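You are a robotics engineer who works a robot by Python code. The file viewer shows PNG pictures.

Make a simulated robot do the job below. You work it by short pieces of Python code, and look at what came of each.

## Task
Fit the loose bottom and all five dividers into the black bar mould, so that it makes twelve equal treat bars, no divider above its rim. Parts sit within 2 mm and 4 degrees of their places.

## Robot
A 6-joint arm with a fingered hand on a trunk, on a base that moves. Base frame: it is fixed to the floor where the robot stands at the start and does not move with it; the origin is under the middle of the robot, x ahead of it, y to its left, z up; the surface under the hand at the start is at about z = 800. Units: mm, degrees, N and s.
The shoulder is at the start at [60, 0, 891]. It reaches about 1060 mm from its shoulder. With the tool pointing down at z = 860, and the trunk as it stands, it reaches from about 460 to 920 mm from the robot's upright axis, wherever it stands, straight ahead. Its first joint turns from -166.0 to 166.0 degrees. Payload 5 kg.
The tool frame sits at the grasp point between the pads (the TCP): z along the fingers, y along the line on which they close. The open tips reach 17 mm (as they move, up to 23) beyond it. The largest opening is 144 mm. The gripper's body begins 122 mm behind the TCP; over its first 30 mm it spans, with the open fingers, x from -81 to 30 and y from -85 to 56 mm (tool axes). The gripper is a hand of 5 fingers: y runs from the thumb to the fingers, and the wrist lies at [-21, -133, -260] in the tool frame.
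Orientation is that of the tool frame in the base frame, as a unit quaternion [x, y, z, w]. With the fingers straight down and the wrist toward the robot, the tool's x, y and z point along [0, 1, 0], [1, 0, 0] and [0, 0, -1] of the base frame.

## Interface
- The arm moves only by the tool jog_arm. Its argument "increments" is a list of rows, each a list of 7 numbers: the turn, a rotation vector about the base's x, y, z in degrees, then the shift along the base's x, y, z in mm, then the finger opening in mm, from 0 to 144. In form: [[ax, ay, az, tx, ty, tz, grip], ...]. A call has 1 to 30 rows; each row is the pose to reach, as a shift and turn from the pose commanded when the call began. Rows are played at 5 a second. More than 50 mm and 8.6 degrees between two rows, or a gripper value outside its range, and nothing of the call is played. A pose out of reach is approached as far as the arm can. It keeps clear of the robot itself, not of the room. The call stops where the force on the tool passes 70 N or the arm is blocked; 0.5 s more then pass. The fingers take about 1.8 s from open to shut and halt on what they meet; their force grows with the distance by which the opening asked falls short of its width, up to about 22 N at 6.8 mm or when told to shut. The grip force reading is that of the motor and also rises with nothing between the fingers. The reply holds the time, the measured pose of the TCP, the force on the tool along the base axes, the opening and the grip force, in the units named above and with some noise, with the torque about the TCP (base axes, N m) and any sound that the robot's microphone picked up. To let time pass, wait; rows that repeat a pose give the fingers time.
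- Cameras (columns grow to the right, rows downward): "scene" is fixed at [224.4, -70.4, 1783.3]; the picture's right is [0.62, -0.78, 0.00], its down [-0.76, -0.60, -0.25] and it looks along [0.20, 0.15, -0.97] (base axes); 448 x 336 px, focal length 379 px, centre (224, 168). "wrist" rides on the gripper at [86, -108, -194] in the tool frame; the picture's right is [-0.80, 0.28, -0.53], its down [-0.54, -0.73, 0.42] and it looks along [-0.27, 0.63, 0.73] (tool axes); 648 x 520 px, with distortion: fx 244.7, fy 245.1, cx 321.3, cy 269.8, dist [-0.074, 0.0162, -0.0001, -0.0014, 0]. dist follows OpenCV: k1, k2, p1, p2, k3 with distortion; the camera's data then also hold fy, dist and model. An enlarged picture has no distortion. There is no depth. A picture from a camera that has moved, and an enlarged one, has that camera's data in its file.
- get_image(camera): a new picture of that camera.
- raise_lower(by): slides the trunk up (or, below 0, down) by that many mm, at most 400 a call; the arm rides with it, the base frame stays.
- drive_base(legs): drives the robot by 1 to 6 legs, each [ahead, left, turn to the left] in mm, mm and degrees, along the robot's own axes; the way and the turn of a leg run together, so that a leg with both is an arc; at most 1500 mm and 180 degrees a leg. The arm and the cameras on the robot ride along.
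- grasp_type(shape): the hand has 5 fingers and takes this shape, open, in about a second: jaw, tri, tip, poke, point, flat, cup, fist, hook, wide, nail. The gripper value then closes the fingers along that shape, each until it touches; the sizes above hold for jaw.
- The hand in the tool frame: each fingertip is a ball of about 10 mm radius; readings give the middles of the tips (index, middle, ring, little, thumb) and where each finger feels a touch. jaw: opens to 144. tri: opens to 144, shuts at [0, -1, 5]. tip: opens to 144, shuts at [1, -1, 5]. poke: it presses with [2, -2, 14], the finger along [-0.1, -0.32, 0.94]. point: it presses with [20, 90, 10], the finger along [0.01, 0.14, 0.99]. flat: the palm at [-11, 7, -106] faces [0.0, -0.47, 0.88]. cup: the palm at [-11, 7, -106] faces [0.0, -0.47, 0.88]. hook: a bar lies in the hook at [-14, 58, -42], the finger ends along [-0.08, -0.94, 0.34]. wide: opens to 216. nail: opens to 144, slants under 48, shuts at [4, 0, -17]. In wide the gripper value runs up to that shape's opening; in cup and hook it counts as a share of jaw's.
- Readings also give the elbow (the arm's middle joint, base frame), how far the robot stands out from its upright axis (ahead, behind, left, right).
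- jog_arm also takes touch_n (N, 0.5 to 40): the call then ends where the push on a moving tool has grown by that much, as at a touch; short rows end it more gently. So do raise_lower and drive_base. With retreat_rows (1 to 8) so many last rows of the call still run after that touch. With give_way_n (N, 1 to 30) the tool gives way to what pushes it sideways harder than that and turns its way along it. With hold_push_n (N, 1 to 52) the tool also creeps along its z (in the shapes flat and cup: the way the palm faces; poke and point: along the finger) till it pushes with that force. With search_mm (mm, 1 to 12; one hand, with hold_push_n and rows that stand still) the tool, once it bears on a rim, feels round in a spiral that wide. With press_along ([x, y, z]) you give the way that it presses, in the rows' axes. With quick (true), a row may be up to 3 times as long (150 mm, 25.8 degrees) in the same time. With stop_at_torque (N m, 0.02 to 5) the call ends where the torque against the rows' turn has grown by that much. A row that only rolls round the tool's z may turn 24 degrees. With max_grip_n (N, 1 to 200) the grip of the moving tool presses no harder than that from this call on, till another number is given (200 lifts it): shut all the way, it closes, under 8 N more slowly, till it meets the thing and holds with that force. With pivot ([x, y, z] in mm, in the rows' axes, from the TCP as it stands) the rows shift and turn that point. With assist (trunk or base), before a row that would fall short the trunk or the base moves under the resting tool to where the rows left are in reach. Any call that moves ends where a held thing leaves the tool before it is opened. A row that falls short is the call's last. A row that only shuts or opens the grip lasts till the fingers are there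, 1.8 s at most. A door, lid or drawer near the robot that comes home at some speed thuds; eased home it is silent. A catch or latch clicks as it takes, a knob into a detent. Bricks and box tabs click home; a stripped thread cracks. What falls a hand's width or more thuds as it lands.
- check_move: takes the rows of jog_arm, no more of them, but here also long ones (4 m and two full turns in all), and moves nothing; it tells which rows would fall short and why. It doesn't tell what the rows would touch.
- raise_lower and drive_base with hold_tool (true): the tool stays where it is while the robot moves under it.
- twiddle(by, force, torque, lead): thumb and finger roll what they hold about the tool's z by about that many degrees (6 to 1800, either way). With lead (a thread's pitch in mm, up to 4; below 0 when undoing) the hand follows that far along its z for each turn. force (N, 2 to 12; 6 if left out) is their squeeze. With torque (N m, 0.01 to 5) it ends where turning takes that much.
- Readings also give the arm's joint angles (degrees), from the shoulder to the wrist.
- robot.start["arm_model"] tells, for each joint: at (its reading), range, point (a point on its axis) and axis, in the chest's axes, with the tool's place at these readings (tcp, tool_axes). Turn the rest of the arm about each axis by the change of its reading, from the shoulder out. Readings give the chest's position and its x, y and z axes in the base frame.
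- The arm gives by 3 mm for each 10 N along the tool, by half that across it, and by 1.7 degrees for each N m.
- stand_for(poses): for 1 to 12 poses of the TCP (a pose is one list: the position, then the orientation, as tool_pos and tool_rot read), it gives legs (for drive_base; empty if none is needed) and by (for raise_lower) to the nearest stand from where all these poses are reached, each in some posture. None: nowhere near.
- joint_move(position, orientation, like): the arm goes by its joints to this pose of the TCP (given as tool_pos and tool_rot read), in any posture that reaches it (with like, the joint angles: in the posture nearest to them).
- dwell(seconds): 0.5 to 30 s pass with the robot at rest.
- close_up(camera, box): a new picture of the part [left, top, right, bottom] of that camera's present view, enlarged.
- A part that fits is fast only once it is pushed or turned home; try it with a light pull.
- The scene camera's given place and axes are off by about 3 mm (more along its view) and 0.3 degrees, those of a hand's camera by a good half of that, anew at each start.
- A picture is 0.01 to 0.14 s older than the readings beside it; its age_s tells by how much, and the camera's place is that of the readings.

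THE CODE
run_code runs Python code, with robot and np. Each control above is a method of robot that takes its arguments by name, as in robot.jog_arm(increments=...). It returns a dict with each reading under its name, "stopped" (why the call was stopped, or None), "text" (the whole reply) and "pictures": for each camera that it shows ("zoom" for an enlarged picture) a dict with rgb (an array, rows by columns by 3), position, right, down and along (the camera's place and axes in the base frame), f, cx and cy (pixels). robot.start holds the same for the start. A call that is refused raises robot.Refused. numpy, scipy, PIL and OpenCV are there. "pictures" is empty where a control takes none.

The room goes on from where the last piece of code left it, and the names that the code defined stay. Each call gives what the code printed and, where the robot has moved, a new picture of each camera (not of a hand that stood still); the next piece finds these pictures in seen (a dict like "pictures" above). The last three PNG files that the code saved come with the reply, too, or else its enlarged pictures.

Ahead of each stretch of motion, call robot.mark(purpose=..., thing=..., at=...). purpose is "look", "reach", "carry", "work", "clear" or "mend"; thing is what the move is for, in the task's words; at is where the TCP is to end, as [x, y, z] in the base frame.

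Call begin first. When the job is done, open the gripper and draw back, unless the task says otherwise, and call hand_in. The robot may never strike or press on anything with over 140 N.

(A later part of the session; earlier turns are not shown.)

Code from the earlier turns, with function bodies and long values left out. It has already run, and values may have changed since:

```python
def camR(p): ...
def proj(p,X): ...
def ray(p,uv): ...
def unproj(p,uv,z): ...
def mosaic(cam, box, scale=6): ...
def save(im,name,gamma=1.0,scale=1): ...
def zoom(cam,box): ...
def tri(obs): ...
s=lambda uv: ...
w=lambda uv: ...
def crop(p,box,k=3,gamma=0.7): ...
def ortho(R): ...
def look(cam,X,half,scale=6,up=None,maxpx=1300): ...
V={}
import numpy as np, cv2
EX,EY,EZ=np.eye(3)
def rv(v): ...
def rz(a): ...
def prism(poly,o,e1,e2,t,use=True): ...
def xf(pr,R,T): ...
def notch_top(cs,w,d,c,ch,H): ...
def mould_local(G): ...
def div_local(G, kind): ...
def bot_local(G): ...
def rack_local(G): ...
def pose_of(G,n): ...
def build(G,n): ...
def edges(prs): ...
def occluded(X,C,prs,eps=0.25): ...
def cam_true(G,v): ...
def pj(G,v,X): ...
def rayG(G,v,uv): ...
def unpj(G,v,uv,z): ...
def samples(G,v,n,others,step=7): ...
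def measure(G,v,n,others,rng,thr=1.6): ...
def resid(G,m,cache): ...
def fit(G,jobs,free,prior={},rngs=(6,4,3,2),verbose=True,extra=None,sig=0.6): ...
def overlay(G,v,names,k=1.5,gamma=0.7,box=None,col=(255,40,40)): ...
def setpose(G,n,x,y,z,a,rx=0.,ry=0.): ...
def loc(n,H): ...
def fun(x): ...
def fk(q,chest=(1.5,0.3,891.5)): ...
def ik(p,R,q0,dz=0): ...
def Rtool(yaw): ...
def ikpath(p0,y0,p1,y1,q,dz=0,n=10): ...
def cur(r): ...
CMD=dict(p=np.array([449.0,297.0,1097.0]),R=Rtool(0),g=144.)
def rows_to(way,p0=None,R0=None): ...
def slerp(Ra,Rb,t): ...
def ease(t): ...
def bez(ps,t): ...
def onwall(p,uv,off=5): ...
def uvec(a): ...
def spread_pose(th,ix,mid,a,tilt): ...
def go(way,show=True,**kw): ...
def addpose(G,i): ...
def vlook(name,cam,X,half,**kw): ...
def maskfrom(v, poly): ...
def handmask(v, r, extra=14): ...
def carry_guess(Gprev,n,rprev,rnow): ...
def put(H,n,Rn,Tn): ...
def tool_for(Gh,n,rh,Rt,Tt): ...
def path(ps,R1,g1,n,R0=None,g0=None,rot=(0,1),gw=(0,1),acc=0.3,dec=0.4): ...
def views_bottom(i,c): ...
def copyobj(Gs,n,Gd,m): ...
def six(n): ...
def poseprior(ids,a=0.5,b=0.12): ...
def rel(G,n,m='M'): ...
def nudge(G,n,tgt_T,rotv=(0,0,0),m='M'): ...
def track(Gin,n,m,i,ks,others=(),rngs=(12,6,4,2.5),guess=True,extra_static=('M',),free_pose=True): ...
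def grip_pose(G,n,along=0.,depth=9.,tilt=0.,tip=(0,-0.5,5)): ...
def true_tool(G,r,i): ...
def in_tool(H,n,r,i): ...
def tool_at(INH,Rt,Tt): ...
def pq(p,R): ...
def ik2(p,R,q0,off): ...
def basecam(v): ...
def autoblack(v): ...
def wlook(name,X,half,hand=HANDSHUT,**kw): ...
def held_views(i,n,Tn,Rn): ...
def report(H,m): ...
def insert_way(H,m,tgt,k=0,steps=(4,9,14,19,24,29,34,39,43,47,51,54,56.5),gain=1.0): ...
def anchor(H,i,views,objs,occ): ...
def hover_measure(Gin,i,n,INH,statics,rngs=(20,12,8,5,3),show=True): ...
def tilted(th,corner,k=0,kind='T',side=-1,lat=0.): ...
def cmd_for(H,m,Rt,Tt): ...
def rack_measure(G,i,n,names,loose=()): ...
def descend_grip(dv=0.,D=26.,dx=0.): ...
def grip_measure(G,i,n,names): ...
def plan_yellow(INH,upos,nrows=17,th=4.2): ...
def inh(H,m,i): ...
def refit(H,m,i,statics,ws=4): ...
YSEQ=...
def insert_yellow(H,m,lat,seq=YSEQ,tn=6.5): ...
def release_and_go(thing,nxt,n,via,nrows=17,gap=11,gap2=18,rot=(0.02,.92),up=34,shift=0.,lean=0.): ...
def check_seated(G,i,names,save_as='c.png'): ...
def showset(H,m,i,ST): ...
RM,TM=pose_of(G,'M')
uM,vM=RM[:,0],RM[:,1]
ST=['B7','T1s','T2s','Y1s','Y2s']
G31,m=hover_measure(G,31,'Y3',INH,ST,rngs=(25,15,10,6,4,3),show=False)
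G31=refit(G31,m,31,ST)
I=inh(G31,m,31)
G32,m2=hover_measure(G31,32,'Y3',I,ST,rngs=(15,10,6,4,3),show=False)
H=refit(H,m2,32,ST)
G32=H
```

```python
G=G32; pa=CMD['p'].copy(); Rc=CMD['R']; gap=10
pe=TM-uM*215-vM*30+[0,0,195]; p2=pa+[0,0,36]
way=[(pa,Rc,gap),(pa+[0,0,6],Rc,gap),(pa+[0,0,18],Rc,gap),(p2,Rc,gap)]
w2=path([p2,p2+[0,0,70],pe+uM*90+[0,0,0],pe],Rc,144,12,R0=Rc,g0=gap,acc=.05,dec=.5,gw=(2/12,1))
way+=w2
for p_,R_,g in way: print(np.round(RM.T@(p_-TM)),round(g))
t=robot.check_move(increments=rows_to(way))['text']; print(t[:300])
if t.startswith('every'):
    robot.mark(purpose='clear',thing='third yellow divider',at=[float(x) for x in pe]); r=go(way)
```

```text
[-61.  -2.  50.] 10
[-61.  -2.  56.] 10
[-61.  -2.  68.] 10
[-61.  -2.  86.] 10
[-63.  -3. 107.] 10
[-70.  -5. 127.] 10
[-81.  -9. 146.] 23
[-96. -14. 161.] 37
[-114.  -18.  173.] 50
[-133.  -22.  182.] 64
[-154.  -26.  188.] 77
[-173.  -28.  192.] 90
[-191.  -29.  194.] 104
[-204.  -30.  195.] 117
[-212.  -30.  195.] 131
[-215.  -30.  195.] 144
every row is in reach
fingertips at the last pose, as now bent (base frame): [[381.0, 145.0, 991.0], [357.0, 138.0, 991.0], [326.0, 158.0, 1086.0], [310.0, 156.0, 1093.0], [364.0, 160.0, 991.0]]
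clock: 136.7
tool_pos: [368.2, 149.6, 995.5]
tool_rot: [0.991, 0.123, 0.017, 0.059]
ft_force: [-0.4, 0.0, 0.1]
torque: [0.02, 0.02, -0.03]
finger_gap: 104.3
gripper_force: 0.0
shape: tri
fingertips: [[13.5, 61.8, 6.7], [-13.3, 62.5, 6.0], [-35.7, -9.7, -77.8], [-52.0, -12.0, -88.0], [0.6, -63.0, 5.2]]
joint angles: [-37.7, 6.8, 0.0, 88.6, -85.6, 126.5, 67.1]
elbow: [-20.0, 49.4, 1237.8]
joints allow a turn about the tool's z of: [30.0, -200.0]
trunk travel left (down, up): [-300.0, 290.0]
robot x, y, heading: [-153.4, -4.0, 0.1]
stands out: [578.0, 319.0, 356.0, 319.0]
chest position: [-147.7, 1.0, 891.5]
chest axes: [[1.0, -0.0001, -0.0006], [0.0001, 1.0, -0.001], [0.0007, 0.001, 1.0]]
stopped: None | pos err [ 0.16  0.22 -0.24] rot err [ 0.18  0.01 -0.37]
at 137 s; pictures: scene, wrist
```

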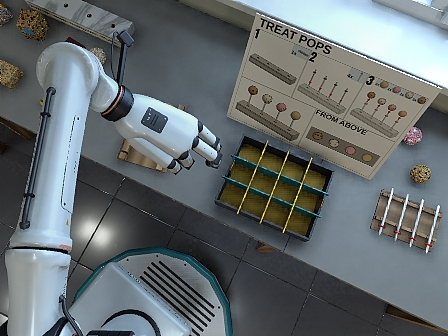

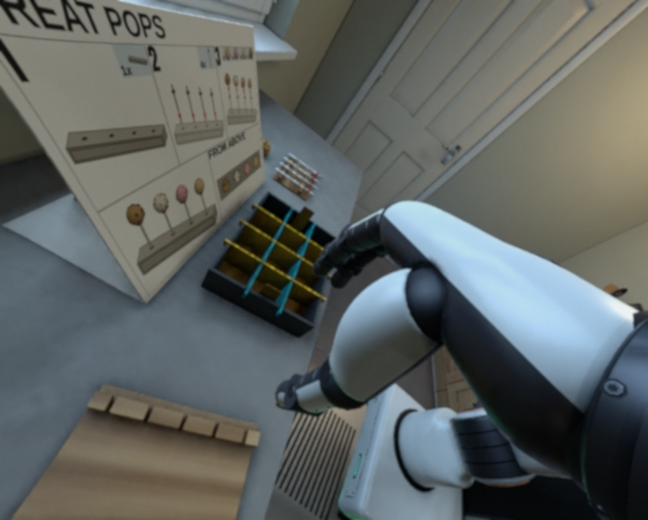

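```python
POSE=33; setpose(G,'Y3s',*(TM-uM*60)[:2],55.4,G['M.a']-90)
names=['T1s','T2s','Y1s','Y2s','Y3s']
H=check_seated(G,33,names)
addpose(H,33); v=vlook('w33','wrist',TM+[0,0,40],(135,125),up=EZ+uM*.3); v['mask']=[]
pp=poseprior([33],1.5,.3)
H=anchor(H,33,[v],['M']+names,['B7'])
free=[k for n in names for k in six(n)]+list(pp)
H=fit(H,[(v,['M']+names,['B7']),(V['s33_m'],['M']+names,['B7'])],free,pp,rngs=(4,3,2.5),sig=2)
for n in names+['B7']: print(n,*rel(H,n))
print('mould',H['M.x'],H['M.y'],H['M.a'])
save(overlay(H,v,['M','B7']+names,k=1,gamma=.6),'a.png')
from PIL import Image
Image.fromarray((255*(np.asarray(V['s33_m']['rgb'])/255.)**.7).astype('uint8')).resize((V['s33_m']['rgb'].shape[1]*3//2,V['s33_m']['rgb'].shape[0]*3//2)).save('b.png')
```

```text
s/M 860/883 med 0.21 | s/T1s 280/286 med 0.05 | s/T2s 274/277 med 0.06 | s/Y1s 190/195 med 0.06 | s/Y2s 177/198 med 0.07 | s/Y3s 138/138 med 0.07
M.x=454.22(0.08), M.y=-49.86(0.08), M.a=-74.55(0.04), T1s.x=483.22(0.11), T1s.y=-41.87(0.19), T1s.a=-74.47(0.07), T1s.rx=0.17(0.38), T2s.x=425.20(0.11), T2s.y=-57.88(0.20), T2s.a=-74.50(0.07), T2s.rx=0.19(0.36), Y1s.x=470.28(0.43), Y1s.y=-107.45(0.21), Y1s.a=-164.59(0.12), Y1s.rx=-0.12(0.32), Y2s.x=454.22(0.52), Y2s.y=-49.96(0.25), Y2s.a=-164.47(0.15), Y2s.rx=-0.01(0.36), Y3s.x=437.93(0.53), Y3s.y=7.59(0.25), Y3s.a=-164.54(0.21), Y3s.rx=-0.97(10.00)
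T1s [ 0.03 30.08 55.49] [ 0.17 -0.04  0.09]
T2s [  0.   -30.1   55.41] [ 0.19 -0.1   0.06]
Y1s [59.79  0.14 55.4 ] [ -0.1    0.1  -90.04]
Y2s [ 0.1  -0.03 55.3 ] [ -0.01   0.01 -89.92]
Y3s [-59.71  -0.39  55.4 ] [ -0.76   0.76 -89.99]
w/M 699/834 med 0.44 | w/T1s 187/236 med 0.52 | w/T2s 202/226 med 0.54 | w/Y1s 211/268 med 0.53 | w/Y2s 283/291 med 0.40 | w/Y3s 285/302 med 0.44 | s/M 858/884 med 0.21 | s/T1s 280/286 med 0.12 | s/T2s 274/277 med 0.10 | s/Y1s 190/195 med 0.10 | s/Y2s 178/198 med 0.24 | s/Y3s 101/203 med 0.15
T1s.x=483.19(0.12), T1s.y=-41.88(0.18), T1s.z=55.59(0.34), T1s.a=-74.46(0.06), T1s.rx=0.29(0.25), T1s.ry=-0.06(0.22), T2s.x=425.19(0.10), T2s.y=-57.94(0.18), T2s.z=55.57(0.31), T2s.a=-74.46(0.05), T2s.rx=0.23(0.24), T2s.ry=-0.02(0.18), Y1s.x=470.36(0.24), Y1s.y=-107.43(0.20), Y1s.z=55.55(0.32), Y1s.a=-164.58(0.13), Y1s.rx=-0.16(0.30), Y1s.ry=0.01(0.26), Y2s.x=454.34(0.24), Y2s.y=-50.03(0.22), Y2s.z=55.47(0.27), Y2s.a=-164.46(0.15), Y2s.rx=-0.16(0.29), Y2s.ry=-0.14(0.25), Y3s.x=437.91(0.24), Y3s.y=7.54(0.22), Y3s.z=55.64(0.33), Y3s.a=-164.48(0.14), Y3s.rx=-0.36(0.34), Y3s.ry=-0.04(0.24), p33.x=0.25(0.55), p33.y=-0.99(0.29), p33.z=0.30(0.43), p33.rx=0.22(0.05), p33.ry=0.09(0.08), p33.rz=-0.00(0.04)
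T1s [ 0.03 30.05 55.59] [ 0.29 -0.06  0.09]
T2s [  0.06 -30.13  55.57] [ 0.23 -0.02  0.1 ]
Y1s [59.8   0.23 55.55] [ -0.11   0.14 -90.03]
Y2s [ 0.19  0.07 55.47] [ -0.24   0.02 -89.91]
Y3s [-59.67  -0.43  55.64] [ -0.31   0.25 -89.93]
B7 [ 0.91 -1.    4.54] [ 0.15 -0.05 -0.06]
mould 454.2180751812448 -49.85825466828076 -74.5508344086786
at 143 s; pictures: c.png, a.png, b.png
```

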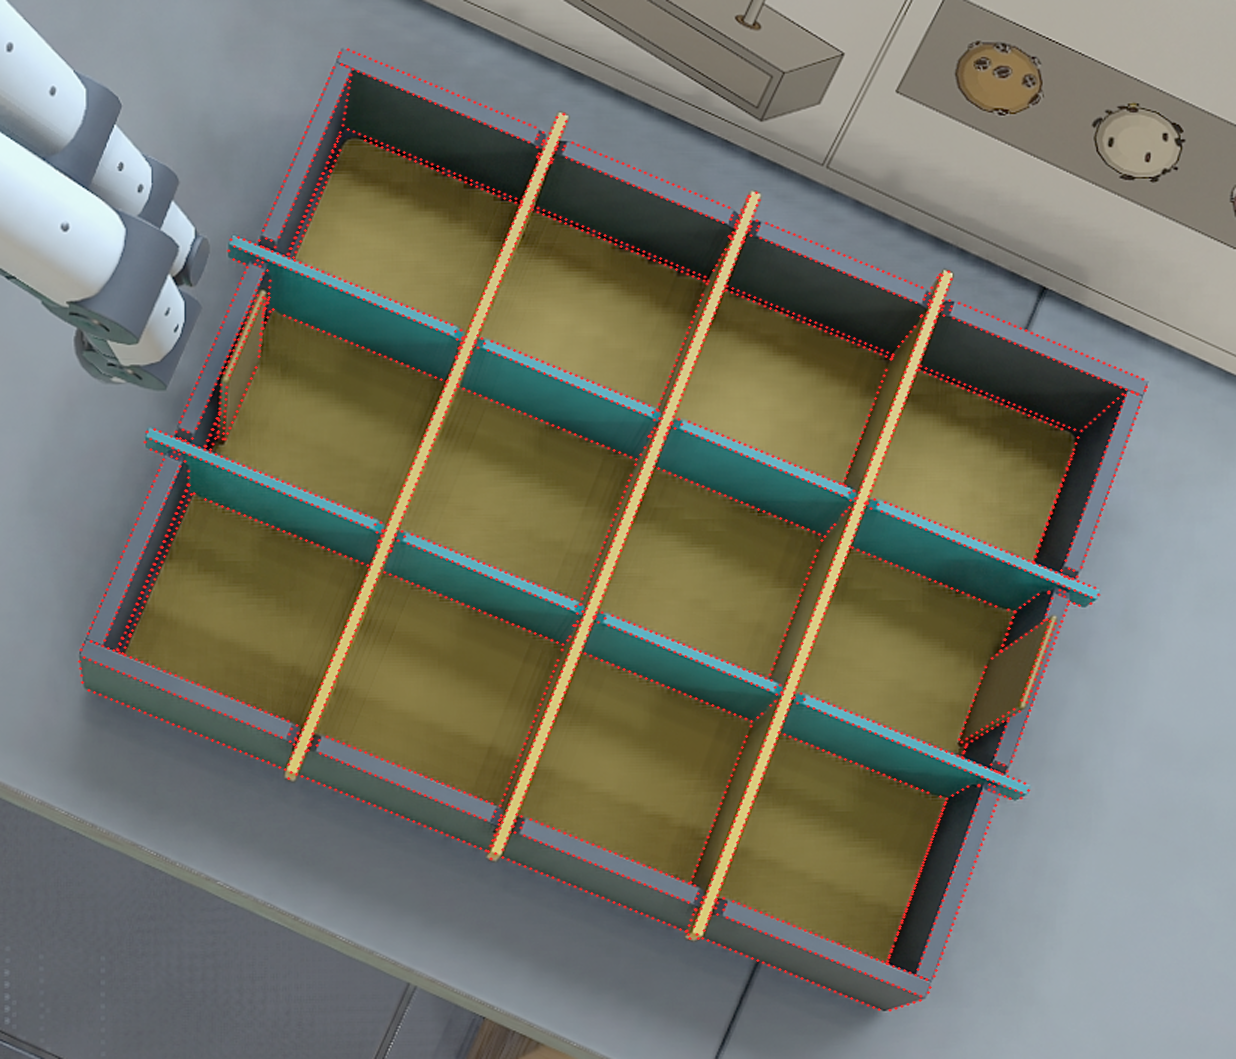

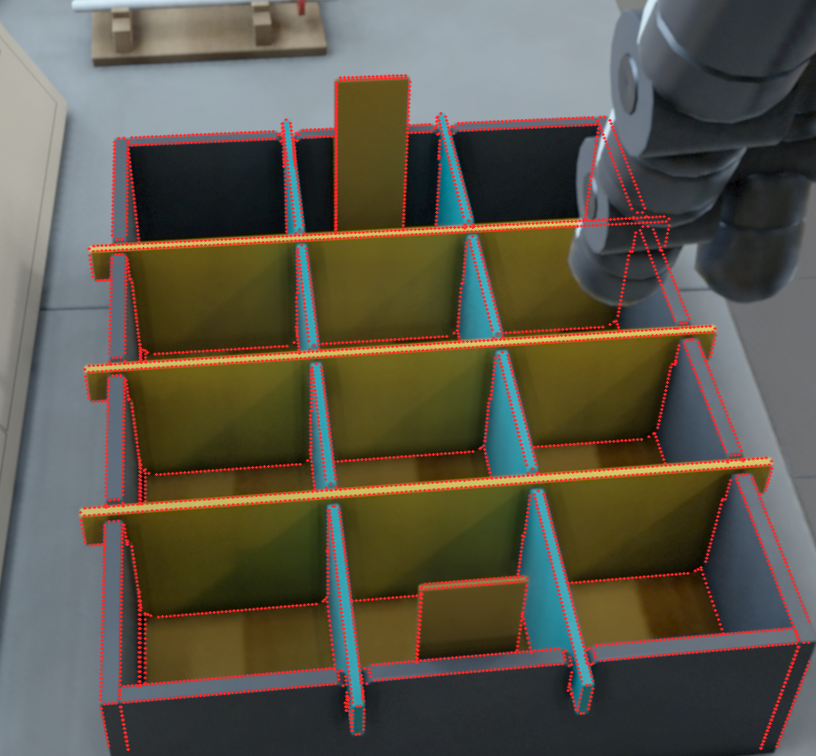

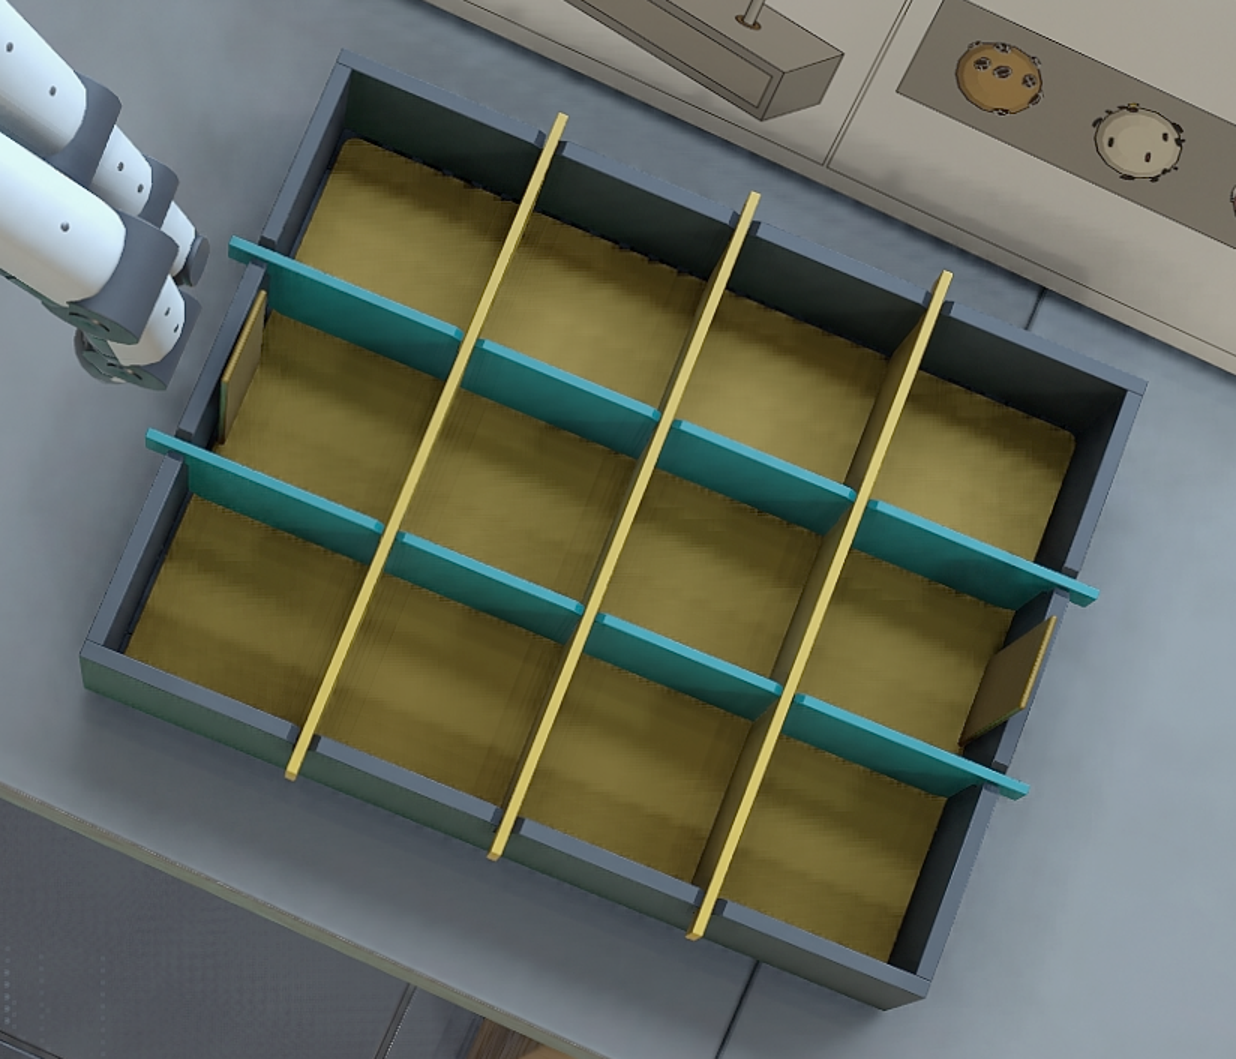

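```python
a=np.asarray(robot.start['pictures']['scene']['rgb']); b=np.asarray(robot.get_image(camera='scene')['pictures']['scene']['rgb'])
d=np.clip(np.abs(a.astype(int)-b.astype(int))*3,0,255).astype('uint8')
im=np.vstack([np.hstack([a,b]),np.hstack([d,((a.astype(int)+b)//2).astype('uint8')])])
Image.fromarray(im).resize((im.shape[1]*2,im.shape[0]*2),Image.LANCZOS).save('a.png')
```

```text
at 145 s; pictures: a.png
```

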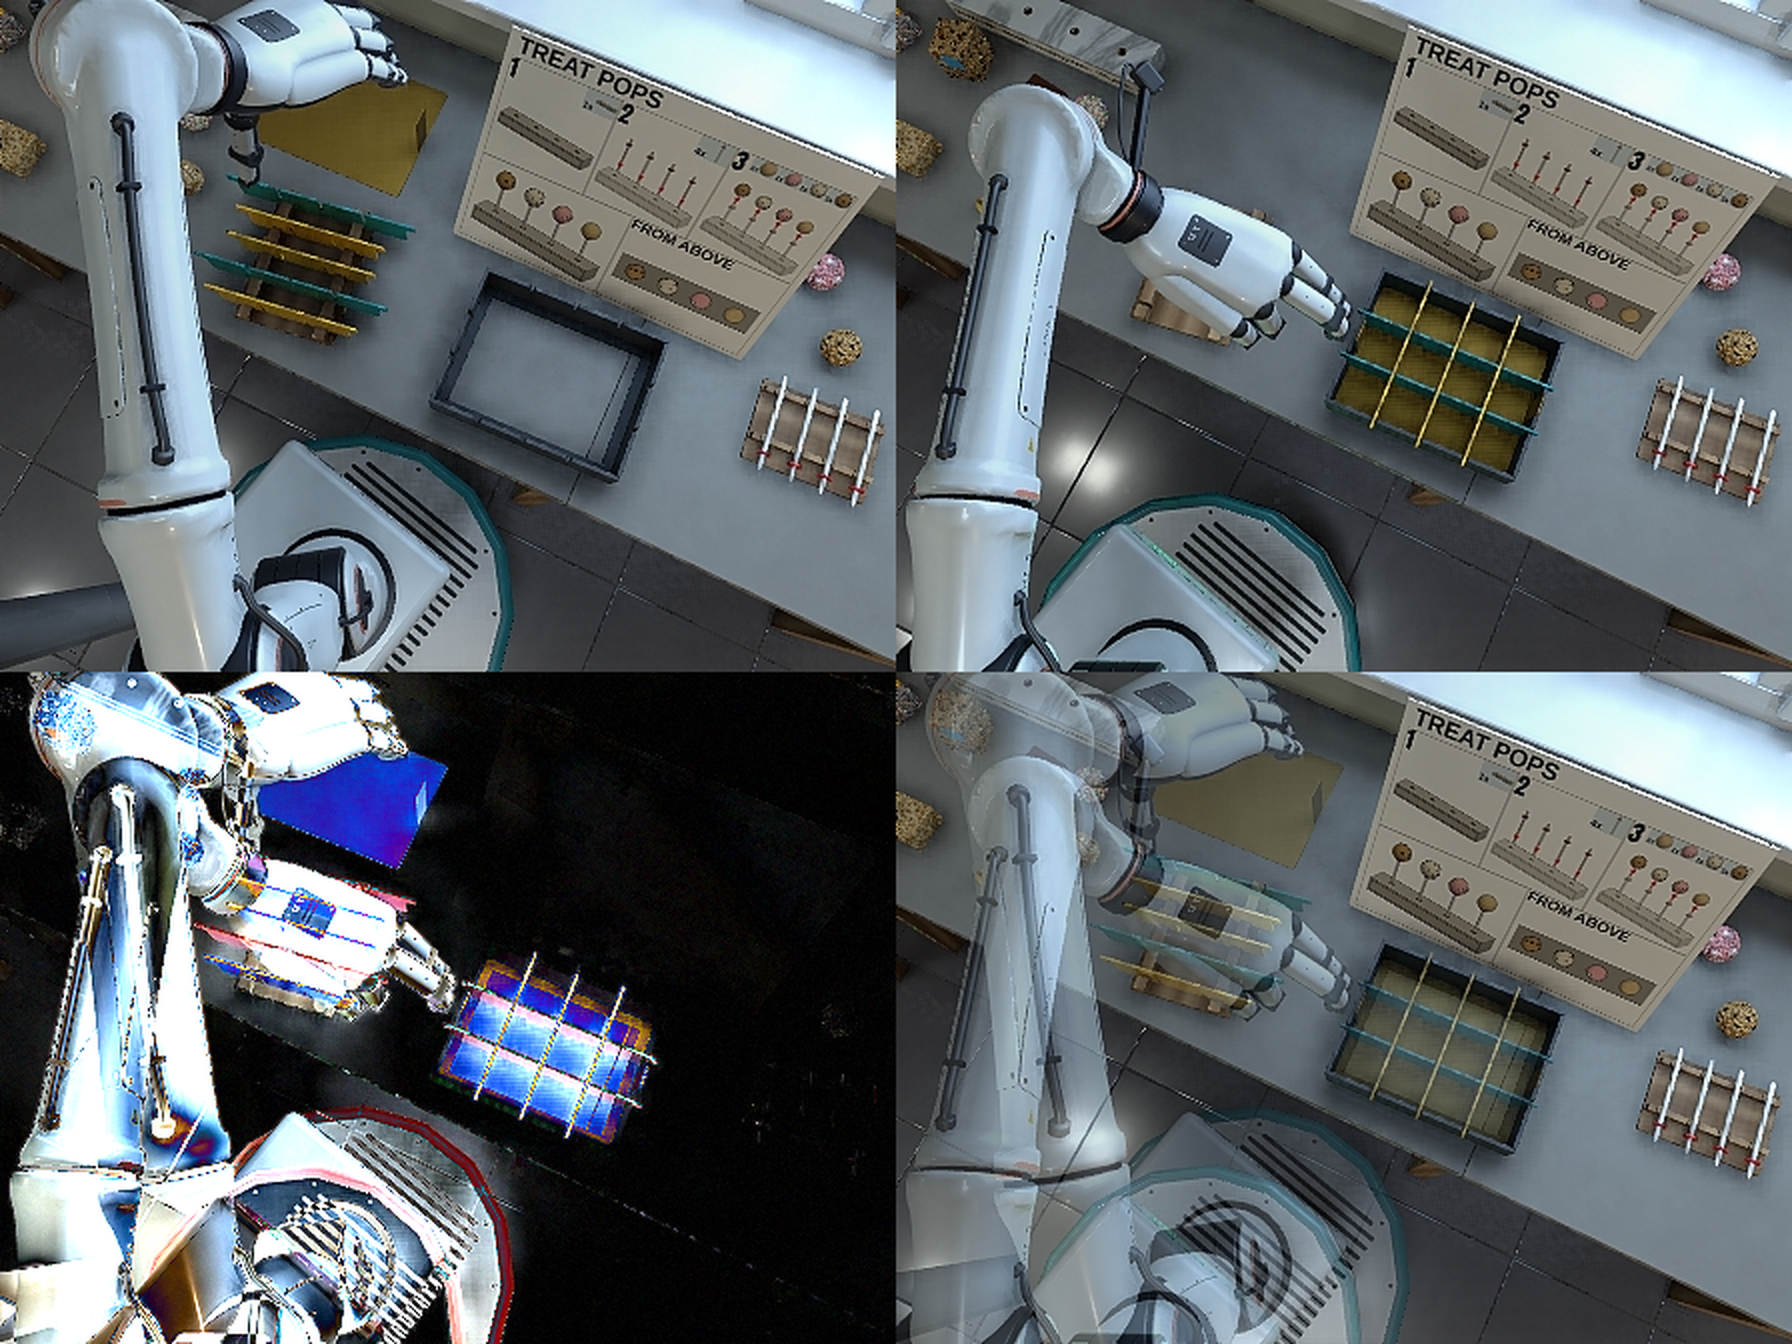

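Request:
hand_in()

```text
Handed in.
```

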